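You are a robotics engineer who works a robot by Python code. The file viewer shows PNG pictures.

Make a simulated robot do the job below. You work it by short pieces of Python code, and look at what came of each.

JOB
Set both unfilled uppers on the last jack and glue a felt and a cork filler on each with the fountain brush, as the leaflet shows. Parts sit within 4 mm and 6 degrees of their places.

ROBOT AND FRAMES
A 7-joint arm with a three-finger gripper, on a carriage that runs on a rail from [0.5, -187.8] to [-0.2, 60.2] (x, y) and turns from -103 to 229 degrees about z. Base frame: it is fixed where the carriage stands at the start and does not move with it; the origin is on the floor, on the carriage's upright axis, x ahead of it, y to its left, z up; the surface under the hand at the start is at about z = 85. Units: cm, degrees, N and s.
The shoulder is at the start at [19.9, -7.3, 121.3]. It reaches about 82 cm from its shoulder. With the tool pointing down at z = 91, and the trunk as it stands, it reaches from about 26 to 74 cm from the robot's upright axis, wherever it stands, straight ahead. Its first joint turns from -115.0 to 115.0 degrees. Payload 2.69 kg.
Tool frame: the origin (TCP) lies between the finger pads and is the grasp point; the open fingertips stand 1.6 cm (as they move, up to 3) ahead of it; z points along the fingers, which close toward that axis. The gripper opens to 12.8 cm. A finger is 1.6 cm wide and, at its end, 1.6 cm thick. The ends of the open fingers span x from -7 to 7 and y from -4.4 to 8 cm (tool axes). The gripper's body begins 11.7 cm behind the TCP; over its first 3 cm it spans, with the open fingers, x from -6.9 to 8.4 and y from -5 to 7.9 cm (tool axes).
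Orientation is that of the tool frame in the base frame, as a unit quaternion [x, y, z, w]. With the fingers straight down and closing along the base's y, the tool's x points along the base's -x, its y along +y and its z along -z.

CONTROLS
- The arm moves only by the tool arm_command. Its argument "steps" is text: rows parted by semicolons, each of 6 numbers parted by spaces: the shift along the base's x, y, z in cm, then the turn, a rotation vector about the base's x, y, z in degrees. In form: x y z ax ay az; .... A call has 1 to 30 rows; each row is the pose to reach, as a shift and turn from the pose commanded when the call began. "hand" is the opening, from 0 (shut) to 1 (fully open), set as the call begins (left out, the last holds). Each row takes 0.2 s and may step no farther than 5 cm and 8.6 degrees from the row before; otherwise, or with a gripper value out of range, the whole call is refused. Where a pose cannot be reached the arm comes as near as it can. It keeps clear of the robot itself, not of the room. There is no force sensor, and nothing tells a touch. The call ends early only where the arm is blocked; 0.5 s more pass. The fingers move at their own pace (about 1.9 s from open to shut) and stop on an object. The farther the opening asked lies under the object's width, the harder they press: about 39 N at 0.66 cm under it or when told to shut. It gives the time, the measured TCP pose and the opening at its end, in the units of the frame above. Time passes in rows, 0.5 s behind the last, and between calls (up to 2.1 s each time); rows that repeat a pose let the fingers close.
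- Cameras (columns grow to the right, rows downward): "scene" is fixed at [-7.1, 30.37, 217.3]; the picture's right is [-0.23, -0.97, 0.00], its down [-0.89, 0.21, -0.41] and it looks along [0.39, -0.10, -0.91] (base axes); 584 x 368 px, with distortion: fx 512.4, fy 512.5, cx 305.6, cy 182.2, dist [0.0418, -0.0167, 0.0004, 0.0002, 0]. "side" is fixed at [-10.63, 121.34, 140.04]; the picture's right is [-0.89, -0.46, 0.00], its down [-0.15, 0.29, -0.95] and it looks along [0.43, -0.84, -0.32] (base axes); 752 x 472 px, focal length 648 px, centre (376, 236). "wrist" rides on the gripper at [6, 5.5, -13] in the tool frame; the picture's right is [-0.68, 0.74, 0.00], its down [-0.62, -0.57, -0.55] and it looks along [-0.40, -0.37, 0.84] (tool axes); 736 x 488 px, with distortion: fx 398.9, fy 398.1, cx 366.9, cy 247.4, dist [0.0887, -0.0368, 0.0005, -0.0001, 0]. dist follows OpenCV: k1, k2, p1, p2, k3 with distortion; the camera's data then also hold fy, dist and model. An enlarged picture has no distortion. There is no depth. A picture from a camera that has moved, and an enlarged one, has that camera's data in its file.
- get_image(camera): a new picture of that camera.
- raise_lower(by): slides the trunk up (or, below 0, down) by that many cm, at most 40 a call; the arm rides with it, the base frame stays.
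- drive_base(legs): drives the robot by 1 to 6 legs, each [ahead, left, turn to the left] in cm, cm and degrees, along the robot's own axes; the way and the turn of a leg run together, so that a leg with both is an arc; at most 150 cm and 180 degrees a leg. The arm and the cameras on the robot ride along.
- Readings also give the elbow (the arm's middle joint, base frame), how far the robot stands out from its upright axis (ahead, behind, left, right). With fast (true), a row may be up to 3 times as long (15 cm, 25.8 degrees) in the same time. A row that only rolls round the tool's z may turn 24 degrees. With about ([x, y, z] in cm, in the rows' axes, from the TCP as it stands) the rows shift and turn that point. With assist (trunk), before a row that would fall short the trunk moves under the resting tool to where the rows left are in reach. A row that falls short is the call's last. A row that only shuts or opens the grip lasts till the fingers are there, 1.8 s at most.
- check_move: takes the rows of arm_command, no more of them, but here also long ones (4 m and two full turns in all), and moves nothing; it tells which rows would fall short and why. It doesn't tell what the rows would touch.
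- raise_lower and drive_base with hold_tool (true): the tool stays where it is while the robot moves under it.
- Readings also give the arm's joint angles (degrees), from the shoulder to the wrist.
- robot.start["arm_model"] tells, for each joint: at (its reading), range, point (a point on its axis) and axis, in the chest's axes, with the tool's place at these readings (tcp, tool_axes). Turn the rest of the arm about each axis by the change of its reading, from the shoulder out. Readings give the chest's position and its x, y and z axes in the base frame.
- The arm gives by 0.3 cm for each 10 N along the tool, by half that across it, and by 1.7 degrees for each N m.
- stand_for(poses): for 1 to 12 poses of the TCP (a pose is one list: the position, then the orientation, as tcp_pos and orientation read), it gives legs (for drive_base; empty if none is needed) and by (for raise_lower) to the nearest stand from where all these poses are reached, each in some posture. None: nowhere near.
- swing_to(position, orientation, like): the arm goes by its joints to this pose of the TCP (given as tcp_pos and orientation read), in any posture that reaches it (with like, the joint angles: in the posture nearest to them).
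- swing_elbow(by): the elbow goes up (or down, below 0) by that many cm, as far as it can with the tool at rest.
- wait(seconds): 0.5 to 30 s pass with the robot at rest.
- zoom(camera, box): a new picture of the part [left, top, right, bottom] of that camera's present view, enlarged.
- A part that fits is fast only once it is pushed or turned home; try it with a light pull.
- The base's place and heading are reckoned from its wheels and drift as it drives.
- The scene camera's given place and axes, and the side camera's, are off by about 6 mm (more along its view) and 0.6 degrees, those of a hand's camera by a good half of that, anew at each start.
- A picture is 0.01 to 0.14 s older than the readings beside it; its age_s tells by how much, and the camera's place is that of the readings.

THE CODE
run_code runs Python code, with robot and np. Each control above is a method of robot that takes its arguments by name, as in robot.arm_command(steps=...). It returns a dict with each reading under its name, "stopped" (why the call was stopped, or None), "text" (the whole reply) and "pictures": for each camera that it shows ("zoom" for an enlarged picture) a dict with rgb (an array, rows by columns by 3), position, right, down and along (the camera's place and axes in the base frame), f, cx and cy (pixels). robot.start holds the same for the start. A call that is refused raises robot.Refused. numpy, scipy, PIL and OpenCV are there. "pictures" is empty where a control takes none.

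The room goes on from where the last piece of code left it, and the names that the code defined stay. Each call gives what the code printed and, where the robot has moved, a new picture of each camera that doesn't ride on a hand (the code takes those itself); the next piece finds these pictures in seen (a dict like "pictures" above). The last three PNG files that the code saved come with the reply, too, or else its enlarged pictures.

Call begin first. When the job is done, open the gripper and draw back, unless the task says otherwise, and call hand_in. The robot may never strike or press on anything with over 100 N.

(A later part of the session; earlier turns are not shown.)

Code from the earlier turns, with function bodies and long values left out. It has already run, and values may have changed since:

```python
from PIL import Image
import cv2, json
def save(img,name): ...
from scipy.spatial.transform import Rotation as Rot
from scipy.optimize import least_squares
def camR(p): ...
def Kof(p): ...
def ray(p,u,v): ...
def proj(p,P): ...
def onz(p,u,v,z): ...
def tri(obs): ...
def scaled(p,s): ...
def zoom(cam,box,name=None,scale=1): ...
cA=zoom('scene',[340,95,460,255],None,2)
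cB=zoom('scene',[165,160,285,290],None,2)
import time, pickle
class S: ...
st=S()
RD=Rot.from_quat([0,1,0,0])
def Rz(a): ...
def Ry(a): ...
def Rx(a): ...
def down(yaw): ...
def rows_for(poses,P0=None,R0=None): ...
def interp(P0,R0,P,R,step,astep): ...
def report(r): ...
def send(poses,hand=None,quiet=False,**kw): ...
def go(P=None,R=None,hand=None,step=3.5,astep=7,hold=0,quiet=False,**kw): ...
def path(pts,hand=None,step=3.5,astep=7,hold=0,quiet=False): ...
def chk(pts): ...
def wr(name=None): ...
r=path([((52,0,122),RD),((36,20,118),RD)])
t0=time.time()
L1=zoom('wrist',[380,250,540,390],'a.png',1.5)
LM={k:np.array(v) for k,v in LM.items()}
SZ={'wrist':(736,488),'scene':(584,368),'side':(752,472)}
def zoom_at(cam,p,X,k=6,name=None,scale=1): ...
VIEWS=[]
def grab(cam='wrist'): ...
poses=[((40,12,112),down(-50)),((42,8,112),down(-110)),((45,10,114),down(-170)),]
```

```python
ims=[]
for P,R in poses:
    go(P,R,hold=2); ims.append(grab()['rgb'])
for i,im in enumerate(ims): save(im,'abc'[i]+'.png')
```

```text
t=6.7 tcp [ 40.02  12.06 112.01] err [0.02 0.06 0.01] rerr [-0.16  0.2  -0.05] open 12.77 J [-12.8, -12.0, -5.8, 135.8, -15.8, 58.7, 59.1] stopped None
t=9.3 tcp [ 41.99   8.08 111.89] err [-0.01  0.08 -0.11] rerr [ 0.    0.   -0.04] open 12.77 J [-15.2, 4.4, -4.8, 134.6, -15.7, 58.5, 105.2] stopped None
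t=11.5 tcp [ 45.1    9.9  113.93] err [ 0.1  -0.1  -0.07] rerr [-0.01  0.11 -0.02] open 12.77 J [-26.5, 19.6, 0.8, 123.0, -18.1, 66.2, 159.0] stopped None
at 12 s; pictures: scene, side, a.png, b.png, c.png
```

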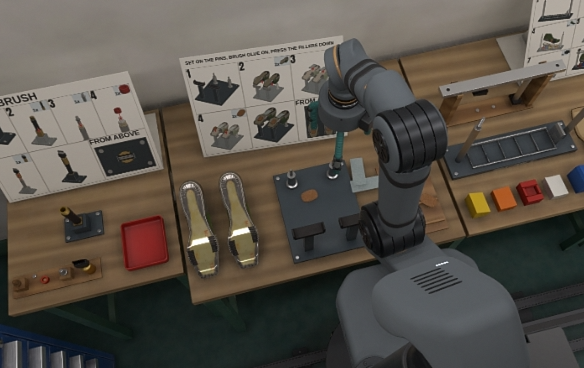

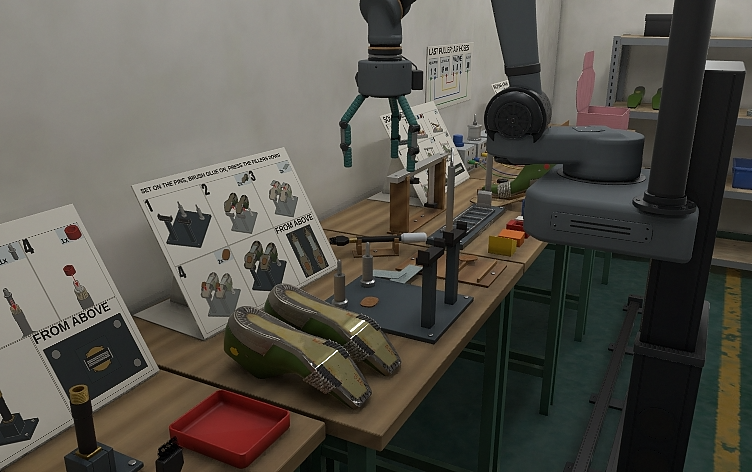

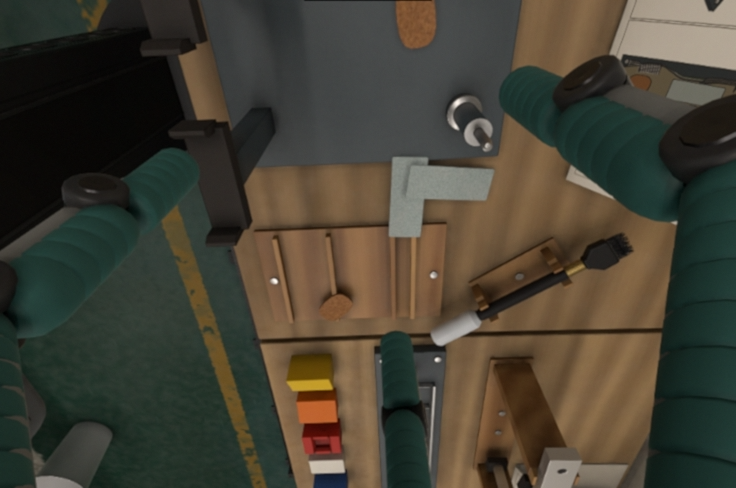

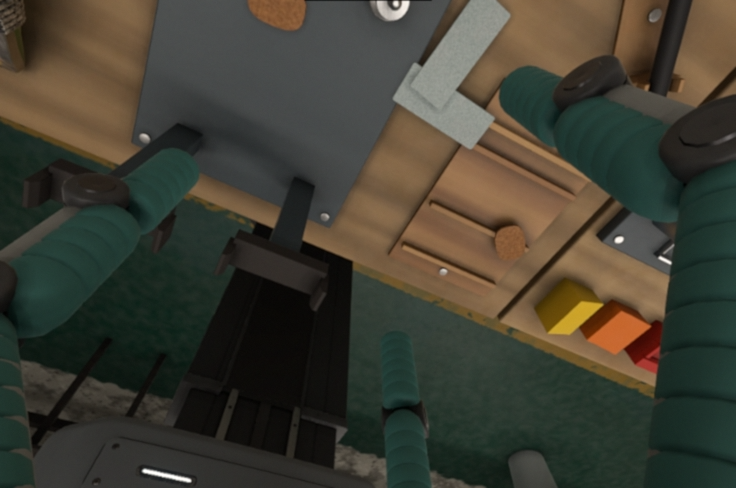

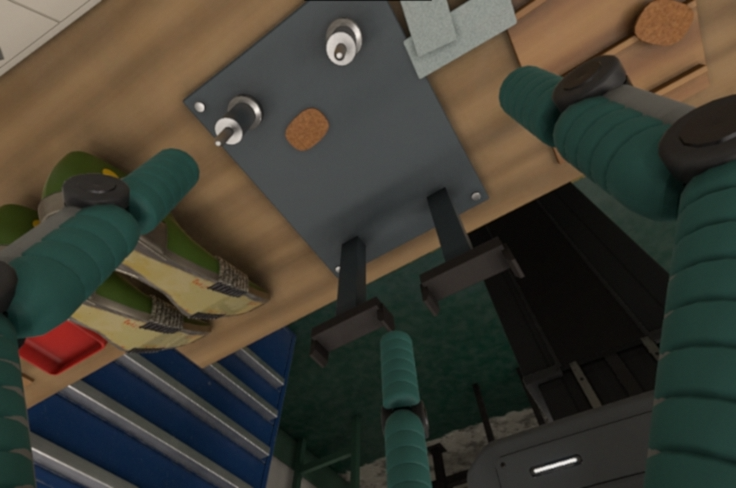

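```python
# nominal mount from readings
p=VIEWS[0]['p']
Rtc=np.mean([ (v['p']['tR'].as_matrix().T@camR(v['p']).T) for v in VIEWS],0); ctc=np.mean([v['p']['tR'].inv().apply(v['p']['position']-v['p']['tP']) for v in VIEWS],0)
print(np.round(Rtc,4).tolist(),ctc,[v['p']['tR'].inv().apply(v['p']['position']-v['p']['tP']) for v in VIEWS])
Rtc=Rot.from_matrix(Rtc)
def lookpose(C,T,yaw):
    # tool pose with camera at C looking at T; roll nearest to down(yaw)
    C=np.array(C,float);a=np.array(T,float)-C;a/=np.linalg.norm(a)
    R0=down(yaw); a0=(R0*Rtc).apply([0,0,1]); ax=np.cross(a0,a); s=np.linalg.norm(ax)
    R=Rot.from_rotvec(ax/s*np.arctan2(s,a0@a))*R0 if s>1e-6 else R0
    return C-R.apply(ctc),R
poses=[lookpose((42,8,132),(42,8,85),-135),lookpose((42,12,132),(42,10,85),-45),lookpose((42,14,130),(42,14,85),45),((40,8,114),down(70))]
for P,R in poses: print(P,R.apply([0,0,1]))
chk(poses)
```

```text
[[-0.6762, -0.6158, -0.4044], [0.7367, -0.5653, -0.371], [-0.0001, -0.5488, 0.836]] [  5.95   5.49 -13.05] [array([  5.97,   5.52, -13.05]), array([  5.82,   5.55, -12.9 ]), array([  6.01,   5.53, -13.19]), array([  6.01,   5.38, -13.05])]
[ 42.39   8.04 116.65] [ 0.55  0.02 -0.84]
[ 41.96  11.74 116.64] [-0.02  0.51 -0.86]
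[ 41.61  13.96 114.65] [-0.55 -0.02 -0.84]
(40, 8, 114) [ 0.  0. -1.]
would fall short: row 3, 4 (row 3: joint 1, 7 at its end (1 is at the shoulder); short by 1.5 cm and 137.0 degrees; another posture of the arm reaches the last pose; with assist the robot looks for a place from which the rows are in reach)
at 12 s; pictures: scene, side
```

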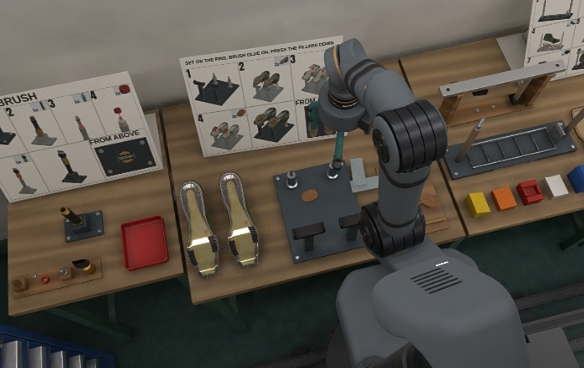

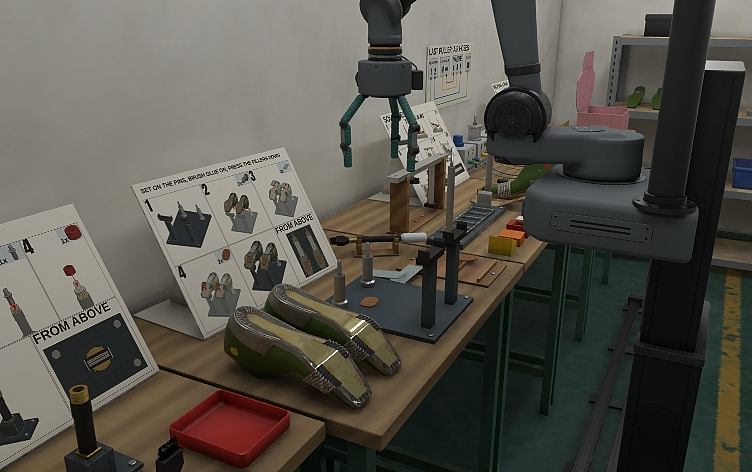

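```python
ims=[]
for P,R in poses[:2]:
    go(P,R,hold=2); ims.append(grab()['rgb'])
for i,im in enumerate(ims): save(im,'abc'[i]+'.png')
chk(poses[2:])
```

```text
t=13.5 tcp [ 42.54   8.06 116.58] err [ 0.15  0.02 -0.07] rerr [-0.15 -0.05  0.16] open 12.77 J [-60.2, 85.0, -18.9, 146.6, 27.1, 30.2, 74.4] stopped None
t=16.8 tcp [ 41.98  11.83 116.73] err [0.02 0.09 0.09] rerr [-0.12 -0.11  0.15] open 12.77 J [-54.7, 83.7, 13.0, 109.0, -0.7, 91.7, -21.9] stopped None
every row is in reach
at 17 s; pictures: scene, side, a.png, b.png
```

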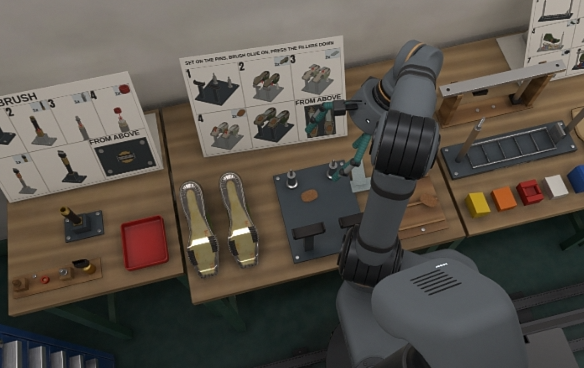

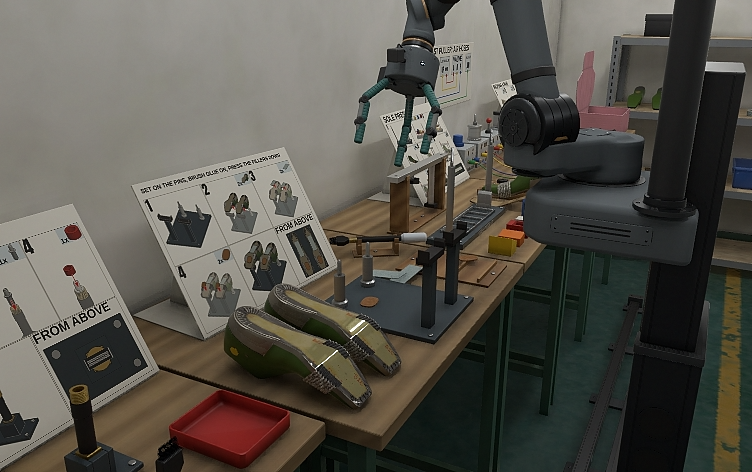

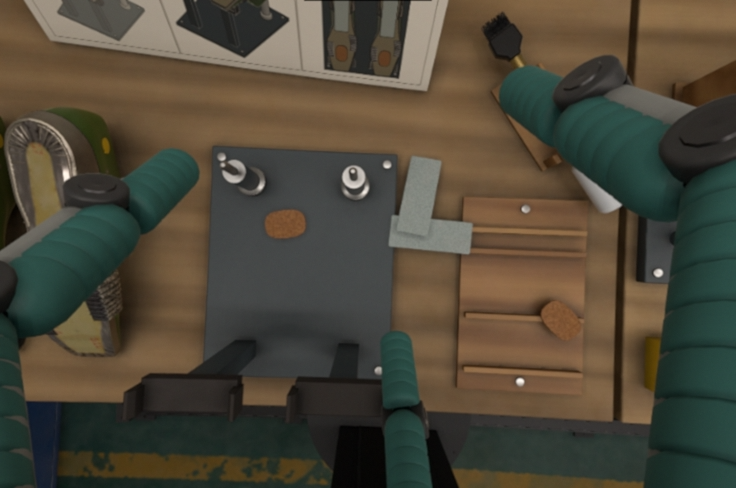

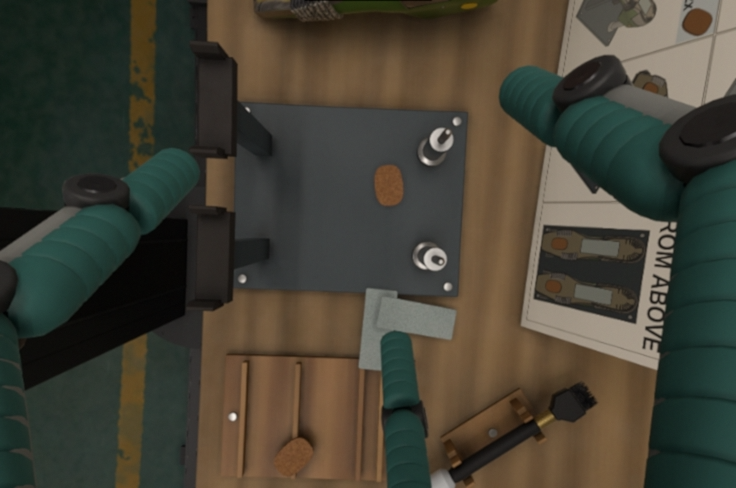

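```python
ims=[]
for P,R in poses[2:]:
    go(P,R,hold=2); ims.append(grab()['rgb'])
for i,im in enumerate(ims): save(im,'abc'[i]+'.png')
grab('scene'); grab('side')
from PIL import ImageDraw
def montage(items,name,cols=9,half=60,s=1):
    # items: (label,pic,(u,v))
    n=len(items); rows=(n+cols-1)//cols; w=2*half*s
    M=Image.new('RGB',(cols*w,rows*w))
    for i,(lab,p,(u,v)) in enumerate(items):
        A=np.array([[s,0,w/2-s*u],[0,s,w/2-s*v]],float)
        im=Image.fromarray(cv2.warpAffine(p['rgb'],A,(w,w),flags=cv2.INTER_CUBIC)); d=ImageDraw.Draw(im)
        d.text((2,2),lab,fill=(255,255,0)); c=w/2
        d.line([c-3,c,c+3,c],fill=(255,0,0)); d.line([c,c-3,c,c+3],fill=(255,0,0))
        M.paste(im,((i%cols)*w,(i//cols)*w))
    M.save(name)
items=[('%d %s'%(i,k),z,proj(z,LM[k])[0]) for i,v in enumerate(VIEWS) for k,z in v['z'].items()]
montage(items,'c.png',cols=10,half=70)
```

```text
t=19.9 tcp [ 41.7   14.04 114.66] err [0.09 0.08 0.01] rerr [ 0.08 -0.12  0.14] open 12.77 J [-42.0, 35.8, 29.9, 88.5, -36.9, 116.3, -78.3] stopped None
t=21.6 tcp [ 40.12   8.17 114.  ] err [0.12 0.17 0.  ] rerr [-0.12 -0.23 -0.2 ] open 12.77 J [-53.6, 64.0, -0.1, 122.7, -18.4, 66.9, -98.5] stopped None
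at 22 s; pictures: scene, side, a.png, b.png, c.png
```

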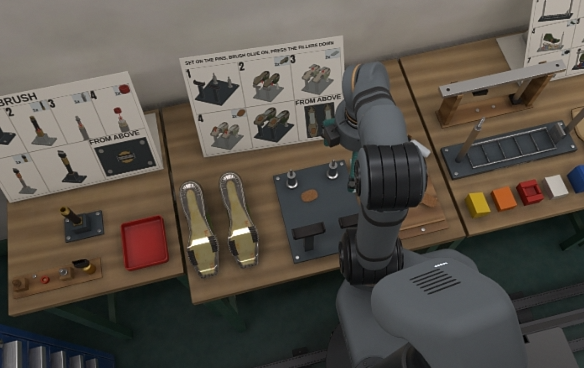

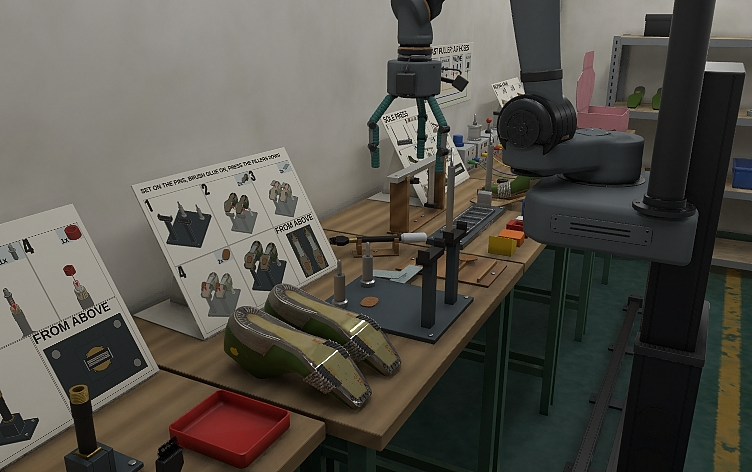

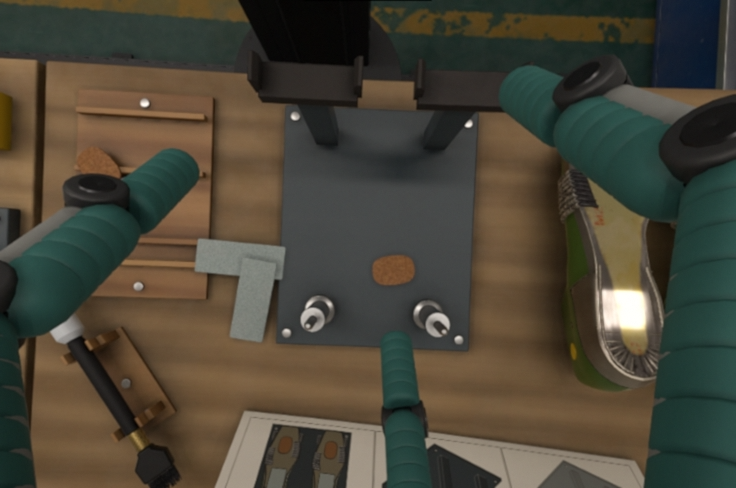

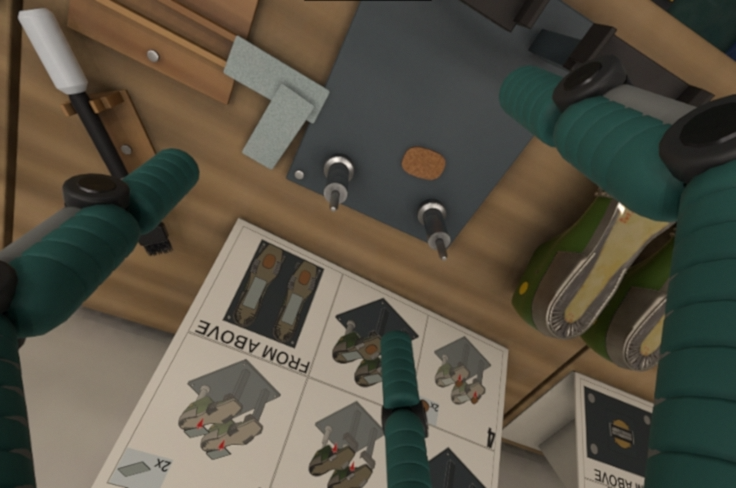

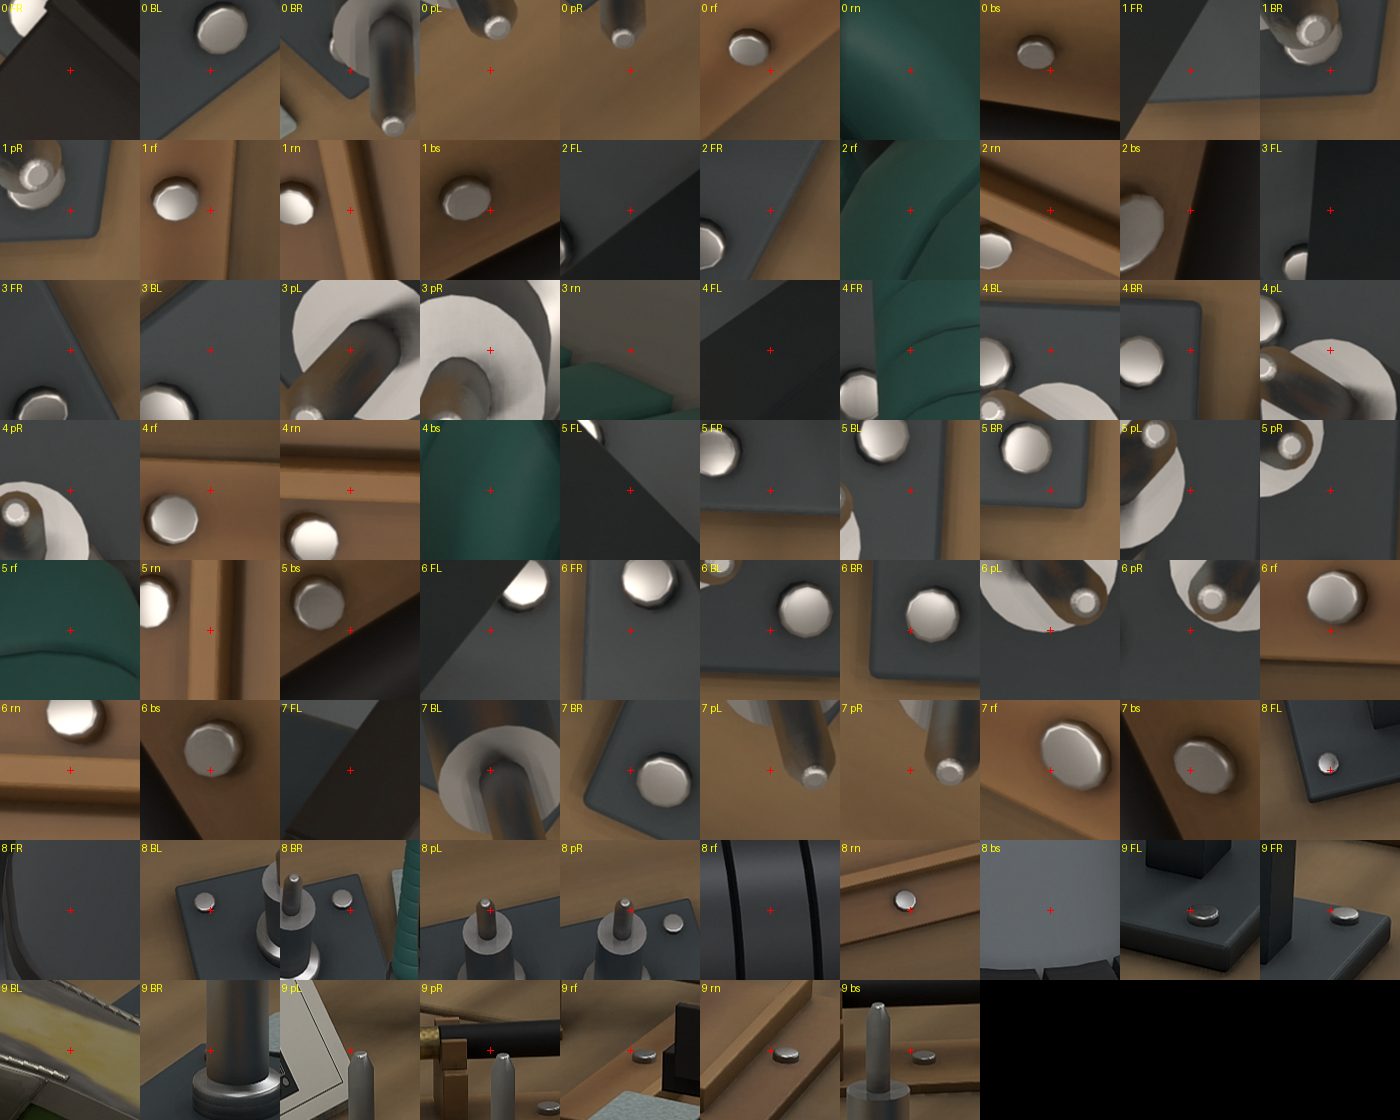

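```python
picks={'0 BL':(221,28),'0 pL':(497,28),'0 pR':(623,38),'0 rf':(748,49),'0 bs':(1035,53),'1 pR':(36,174),'1 rf':(175,202),'1 rn':(294,207),'1 bs':(466,200),'2 FR':(699,247),'2 rn':(990,251),
'3 FR':(42,410),'3 pL':(306,415),'3 pR':(445,421),'4 FR':(860,397),'4 BL':(986,362),'4 BR':(1139,361),'4 pL':(1267,369),'4 pR':(15,512),'4 rf':(173,520),'4 rn':(314,542),'5 FR':(713,452),'5 BL':(883,436),'5 BR':(1025,448),'5 pL':(1155,433),'5 pR':(1291,445),
'5 rn':(146,604),'5 bs':(319,605),'6 FL':(523,582),'6 FR':(647,579),'6 BL':(805,610),'6 BR':(932,615),'6 pL':(1085,602),'6 pR':(1211,599),'6 rf':(1333,597),'6 rn':(72,714),'6 bs':(210,750),'7 BR':(663,781),'7 pL':(814,777),'7 pR':(950,772),'7 rf':(1073,757),'7 bs':(1202,766),'8 FL':(1328,763),
'8 BL':(204,901),'8 BR':(342,898),'8 pL':(485,902),'8 pR':(625,902),'8 rn':(905,900),'9 FL':(1202,912),'9 FR':(1344,913),'9 pL':(361,1054),'9 pR':(502,1055),'9 rf':(644,1054),'9 rn':(786,1053),'9 bs':(923,1055)}
OBS=[]  # (view index, landmark, normalized x,y, f)
def nxy(z,u,v): return ((u-z['cx'])/z['f'],(v-z['cy'])/z['f'])
def add_picks(picks,items,cols,half,s=1):
    for i,(lab,z,(u,v)) in enumerate(items):
        if lab in picks:
            x,y=picks[lab]; w=2*half*s; du=(x-((i%cols)*w+w/2))/s; dv=(y-((i//cols)*w+w/2))/s
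            vi,k=lab.split(); OBS.append((int(vi),k,*nxy(z,u+du,v+dv),z['f']))
add_picks(picks,items,10,70)
OBS+= [(8,'FR',*nxy(cA,423,677),cA['f']/2),(8,'rf',*nxy(cA,585,327),cA['f']/2),(8,'bs',*nxy(cA,544,181),cA['f']/2)]
ctc=np.array([6,5.5,-13.])
for v in VIEWS[:8]:
    p=v['p']; Rt=Rot.from_matrix(camR(p).T)*Rtc.inv(); Pt=p['position']-Rt.apply(ctc)
    print(Pt-p['cP'],p['tP']-p['cP'],(Rt*p['cR'].inv()).as_rotvec(degrees=True),(p['tR']*p['cR'].inv()).as_rotvec(degrees=True), [np.abs(z['position']-p['position']).max() for z in v['z'].values()][:2])
def toolpose(p,wc=0.34):
    Rt=Rot.from_matrix(camR(p).T)*Rtc.inv(); Pt=p['position']-Rt.apply(ctc)
    return (Pt+p['tP'])/2*(1-wc)+wc*p['cP'], Rot.concatenate([Rt,p['tR'],p['cR']]).mean([(1-wc)/2,(1-wc)/2,wc])
def BA(sp=0.06,sr=0.1,wc=0.34,verbose=True):
    keys=list(LM); wi=[i for i,v in enumerate(VIEWS) if v['cam']=='wrist']
    TP={i:toolpose(VIEWS[i]['p'],wc) for i in wi}
    def cams(x):
        out={}
        for i,v in enumerate(VIEWS):
            if v['cam']=='wrist':
                e=x[18+3*len(keys)+6*wi.index(i):][:6]; P,R=TP[i]; P=P+e[:3]; R=Rot.from_rotvec(e[3:],degrees=True)*R
                out[i]=(P+R.apply(ctc+x[:3]),R*Rtc*Rot.from_rotvec(x[3:6],degrees=True))
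            else:
                e=x[6:12] if v['cam']=='scene' else x[12:18]
                out[i]=(v['p']['position']+e[:3],Rot.from_matrix(camR(v['p']).T)*Rot.from_rotvec(e[3:],degrees=True))
        return out
    def res(x):
        C=cams(x); r=[]
        for vi,k,a,b,f in OBS:
            X=x[18+3*keys.index(k):][:3]; c=C[vi][1].inv().apply(X-C[vi][0]); r+=[(c[0]/c[2]-a)*f/1.5,(c[1]/c[2]-b)*f/1.5]
        r+=list(x[:3]/0.35)+list(x[3:6]/0.35)+list(x[6:18]/0.7)
        r+=list((x[18+3*len(keys):].reshape(-1,6)/np.array([sp]*3+[sr]*3)).ravel())
        return np.array(r)
    x0=np.concatenate([np.zeros(18)]+[LM[k] for k in keys]+[np.zeros(6*len(wi))])
    s=least_squares(res,x0); x=s.x; sd=np.sqrt(np.diag(np.linalg.inv(s.jac.T@s.jac)))
    if verbose:
        print('cost',2*s.cost,'rms px',1.5*np.sqrt(np.mean(s.fun[:2*len(OBS)]**2)))
        print('wrist',x[:6],sd[:6]);print('scene',x[6:12],sd[6:12]);print('side',x[12:18],sd[12:18])
        for j,k in enumerate(keys): print(k,x[18+3*j:][:3],sd[18+3*j:][:3])
        print(x[18+3*len(keys):].reshape(-1,6))
    return x,keys,cams(x)
x,keys,CAMS=BA()
```

```text
[ 0.1   0.12 -0.13] [ 0.1   0.12 -0.18] [-0.07  0.1  -0.06] [0. 0. 0.] [np.float64(0.0), np.float64(0.0)]
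[ 0.17 -0.06 -0.08] [0.02 0.06 0.01] [-0.2   0.2  -0.04] [-0.16  0.2  -0.05] [np.float64(0.0), np.float64(0.0)]
[0.04 0.06 0.07] [-0.01  0.08 -0.11] [-0.07 -0.08 -0.02] [ 0.    0.   -0.04] [np.float64(0.0), np.float64(0.0)]
[ 0.08  0.02 -0.01] [ 0.1  -0.1  -0.07] [-0.02  0.15  0.01] [-0.01  0.11 -0.02] [np.float64(0.0), np.float64(0.0)]
[0.16 0.02 0.05] [ 0.15  0.02 -0.07] [-0.13 -0.04  0.05] [-0.15 -0.05  0.16] [np.float64(0.0), np.float64(0.0)]
[ 0.06  0.04 -0.03] [0.02 0.09 0.09] [-0.13 -0.17  0.13] [-0.12 -0.11  0.15] [np.float64(0.0), np.float64(0.0)]
[ 0.12 -0.06 -0.07] [0.09 0.08 0.01] [ 0.03 -0.11  0.16] [ 0.08 -0.12  0.14] [np.float64(0.0), np.float64(0.0)]
[0.16 0.08 0.  ] [0.12 0.17 0.  ] [-0.22 -0.28 -0.03] [-0.12 -0.23 -0.2 ] [np.float64(0.0), np.float64(0.0)]
cost 29.01681272534909 rms px 0.5606920989195507
wrist [-0.17 -0.07  0.09  0.04  0.16  0.11] [0.05 0.06 0.1  0.07 0.07 0.13]
scene [-0.04  0.08  0.3  -0.35 -0.09  0.4 ] [0.51 0.5  0.46 0.21 0.21 0.16]
side [-0.02  0.09  0.24  0.1  -0.07 -0.37] [0.38 0.43 0.38 0.16 0.14 0.19]
FL [28.24 24.55 86.3 ] [0.07 0.07 0.14]
FR [28.27  5.89 86.29] [0.06 0.05 0.15]
BL [51.7  24.59 86.2 ] [0.06 0.07 0.16]
BR [51.74  5.92 86.15] [0.07 0.05 0.19]
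pL [48.98 21.05 95.62] [0.05 0.05 0.11]
pR [49.02  9.44 95.6 ] [0.04 0.03 0.12]
rf [ 47.33 -10.06  85.85] [0.07 0.1  0.18]
rn [ 27.68 -10.13  85.83] [0.08 0.1  0.17]
bs [ 57.73 -10.86  85.67] [0.11 0.11 0.19]
[[ 0.03 -0.03  0.02 -0.01 -0.07 -0.03]
 [-0.03  0.03  0.01  0.01  0.06 -0.03]
 [ 0.05  0.01 -0.03  0.02 -0.08  0.01]
 [-0.07 -0.02 -0.01 -0.04  0.12 -0.11]
 [ 0.    0.03  0.03  0.01 -0.05  0.07]
 [ 0.01 -0.01  0.   -0.02 -0.02  0.07]
 [ 0.    0.02 -0.01  0.03  0.05  0.03]
 [ 0.01 -0.03 -0.   -0.02 -0.03  0.01]]
at 22 s; pictures: none, as the robot has not moved
```

```python
CAL=x[:18].copy()
for j,k in enumerate(keys): LM[k]=x[18+3*j:][:3].copy()
def setcam(q,P,R):
    M=R.as_matrix(); q['position']=np.array(P);q['right'],q['down'],q['along']=M[:,0],M[:,1],M[:,2]; return q
def fix(p,cam,ref=None,wc=0.34):
    q=dict(p)
    if cam=='wrist':
        P,R=toolpose(ref if ref is not None else p,wc); q['TP']=P;q['TR']=R
        return setcam(q,P+R.apply(ctc+CAL[:3]),R*Rtc*Rot.from_rotvec(CAL[3:6],degrees=True))
    e=CAL[6:12] if cam=='scene' else CAL[12:18]
    return setcam(q,p['position']+e[:3],Rot.from_matrix(camR(p).T)*Rot.from_rotvec(e[3:],degrees=True))
def Z(cam,box,name=None,scale=1,wc=0.34):
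    box=[int(b) for b in box]
    z=zoom(cam,box,name,scale)
    if cam=='wrist':
        z=dict(z); z['tP']=np.array(st.last['tcp_pos']); z['tR']=Rot.from_quat(st.last['orientation']); z['cP']=st.P.copy(); z['cR']=st.R
    return fix(z,cam,wc=wc)
def G(cam,name=None,wc=0.34):
    p=wr() if cam=='wrist' else robot.get_image(camera=cam)['pictures'][cam]
    if name: save(p['rgb'],name)
    return fix(p,cam,wc=wc)
def Zat(cam,X,k=6,name=None,scale=1,wc=0.34):
    p=G(cam,wc=wc); w,h=SZ[cam]; u,v=proj(p,X)[0]; bw,bh=w/k,h/k
    l=int(np.clip(u-bw/2,0,w-bw-1)); t=int(np.clip(v-bh/2,0,h-bh-1))
    return Z(cam,[l,t,l+bw,t+bh],name,scale,wc)
LF=Z('wrist',[200,232,350,355],'a.png',2)
```

```text
at 22 s; pictures: a.png
```

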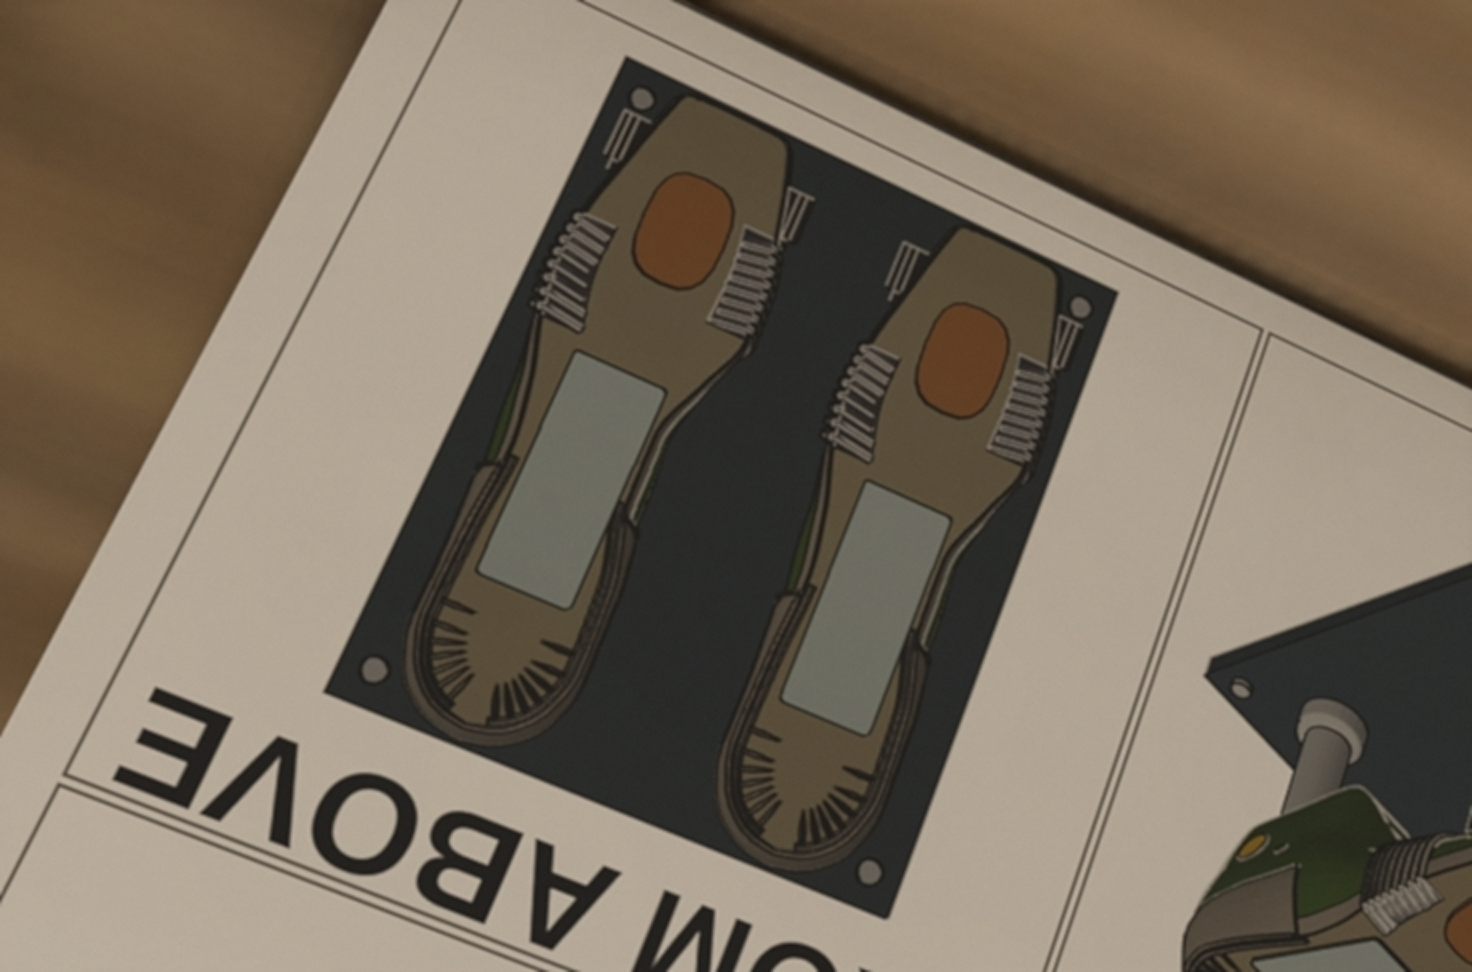

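```python
src=np.array([(642,98),(1080,307),(374,669),(870,872)],np.float32)
dst=np.array([LM[k][:2] for k in('FR','FL','BR','BL')],np.float32)
Hl=cv2.getPerspectiveTransform(src,dst)
def l2w(*uv): return cv2.perspectiveTransform(np.array([uv],float),Hl)[0]
def grid(im,x0,x1,y0,y1,s,step=1,col=(0,255,255),lines=False):
    im=Image.fromarray(im);d=ImageDraw.Draw(im)
    for X in np.arange(np.ceil(x0/step)*step,x1,step):
        v=(x1-X)*s; d.line([0,v,10,v],fill=col); d.text((12,v-5),'%g'%X,fill=col)
        for Y in np.arange(np.ceil(y0/step)*step,y1,step):
            u=(y1-Y)*s; d.ellipse([u-0.8,v-0.8,u+0.8,v+0.8],fill=col)
    for Y in np.arange(np.ceil(y0/step)*step,y1,step):
        u=(y1-Y)*s; d.line([u,0,u,10],fill=col); d.text((u-5,12),'%g'%Y,fill=col)
    return np.array(im)
def leaf_ortho(x0,x1,y0,y1,s):
    A=np.array([[0,-s,y1*s],[-s,0,x1*s],[0,0,1.]])
    return cv2.warpPerspective(LF['rgb'],A@Hl,(int((y1-y0)*s),int((x1-x0)*s)),flags=cv2.INTER_CUBIC)
im=leaf_ortho(26,54,3,28,40); im=np.clip(im*1.7,0,255).astype(np.uint8)
save(grid(im,26,54,3,28,40),'a.png')
print('plate',l2w((626,57),(1118,292),(324,691),(888,918)))
fR=l2w((576,350),(668,391),(571,611),(476,572)); fL=l2w((867,479),(953,518),(869,737),(780,700))
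print(fR,fR.mean(0),fL,fL.mean(0))
print('corks',l2w((683,231),(962,360)))
```

```text
plate [[27.03  4.71]
 [26.94 25.79]
 [53.05  4.74]
 [52.96 25.79]]
[[38.42  7.58]
 [38.4  11.19]
 [47.27 11.2 ]
 [47.31  7.65]] [42.85  9.4 ] [[38.33 19.22]
 [38.34 22.81]
 [47.24 22.8 ]
 [47.27 19.27]] [42.8  21.03]
corks [[32.45  9.31]
 [32.39 20.93]]
at 22 s; pictures: a.png
```

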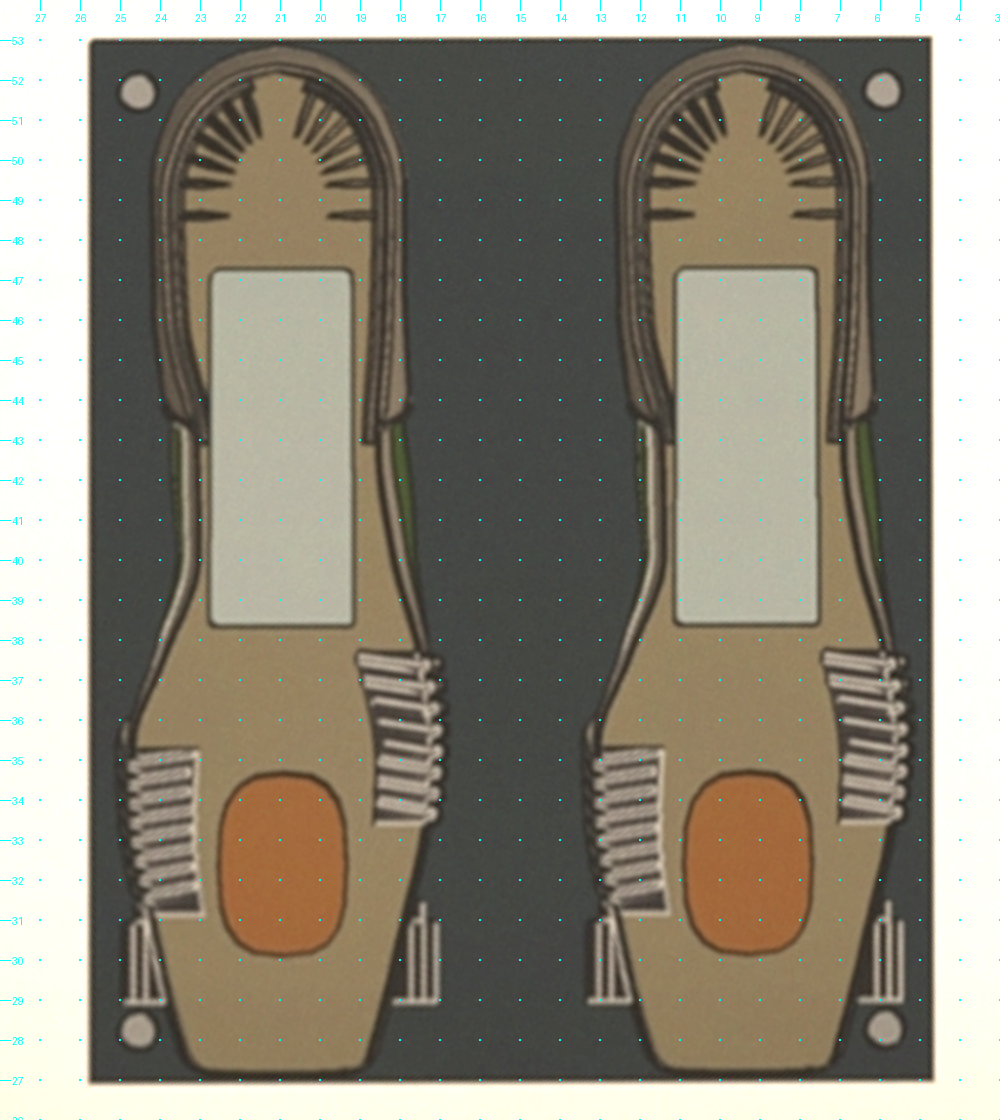

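```python
poses=[lookpose((41,42,128),(41,42,85),45),lookpose((41,20,124),(41,40,90),135),lookpose((41,58,124),(41,42,90),-45)]
for P,R in poses: print(P,R.apply([0,0,1]))
chk(poses[:2]); chk([poses[0],poses[2]])
go(*poses[0],hold=2)
U0=G('wrist','a.png'); U0z=Z('wrist',[230,80,510,400],'b.png',2)
```

```text
[ 40.67  41.99 112.67] [-0.55 -0.02 -0.84]
[ 41.01  27.49 110.62] [ 0.02 -0.05 -1.  ]
[ 40.99  51.77 109.98] [-0.02  0.14 -0.99]
every row is in reach
every row is in reach
t=24.4 tcp [ 40.67  42.01 112.65] err [-0.    0.02 -0.02] rerr [ 0.03 -0.02  0.15] open 12.77 J [-42.2, 2.2, 59.6, 34.8, -37.1, 145.6, -60.0] stopped None
at 24 s; pictures: scene, side, a.png, b.png
```

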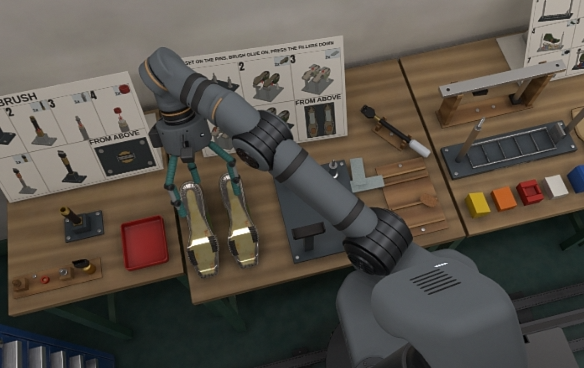

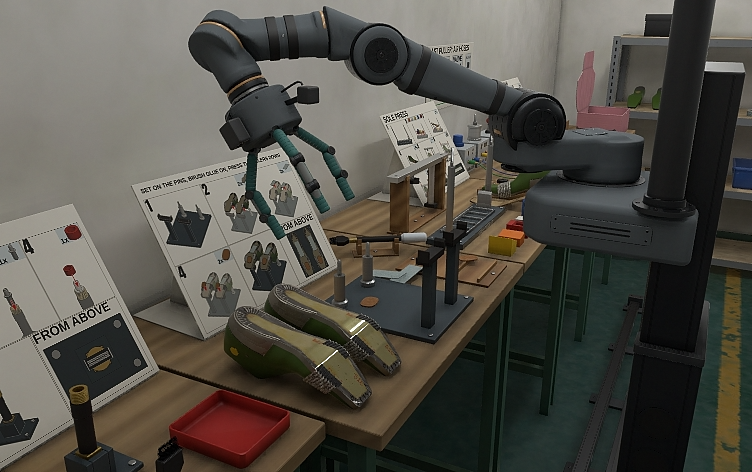

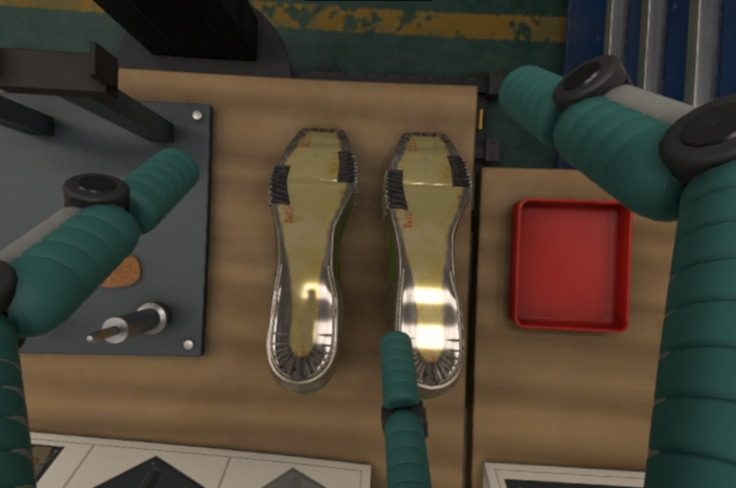

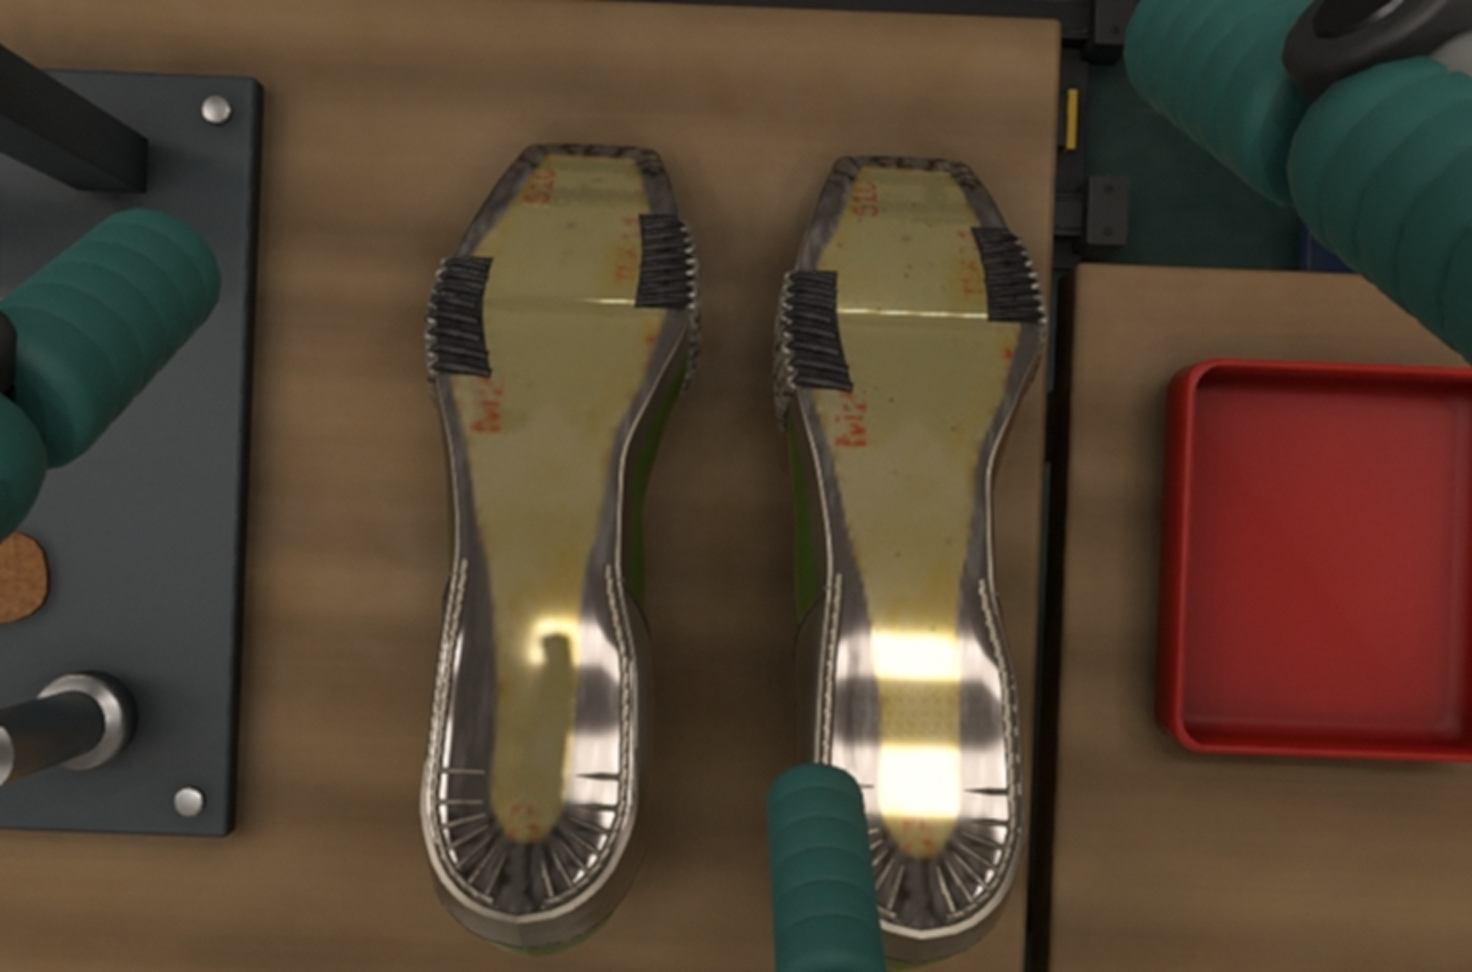

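```python
go(*poses[1],hold=2)
U1=G('wrist'); uv=proj(U1,[(26,36,85),(56,36,85),(26,52,92),(56,52,96)]); print(uv)
U1z=Z('wrist',[190,140,560,360],'a.png',2)
Us=Z('side',[215,270,410,415],'b.png',2)
Uc=Z('scene',[170,165,270,285],'c.png',2.5)
```

```text
t=27.8 tcp [ 41.03  27.55 110.49] err [ 0.02  0.06 -0.13] rerr [-0.2  -0.07  0.15] open 12.77 J [-48.2, 12.3, 11.6, 117.1, -20.4, 60.9, -112.4] stopped None
[[513.56 194.52]
 [221.65 183.64]
 [501.16 357.72]
 [208.09 377.37]]
at 28 s; pictures: scene, side, a.png, b.png, c.png
```

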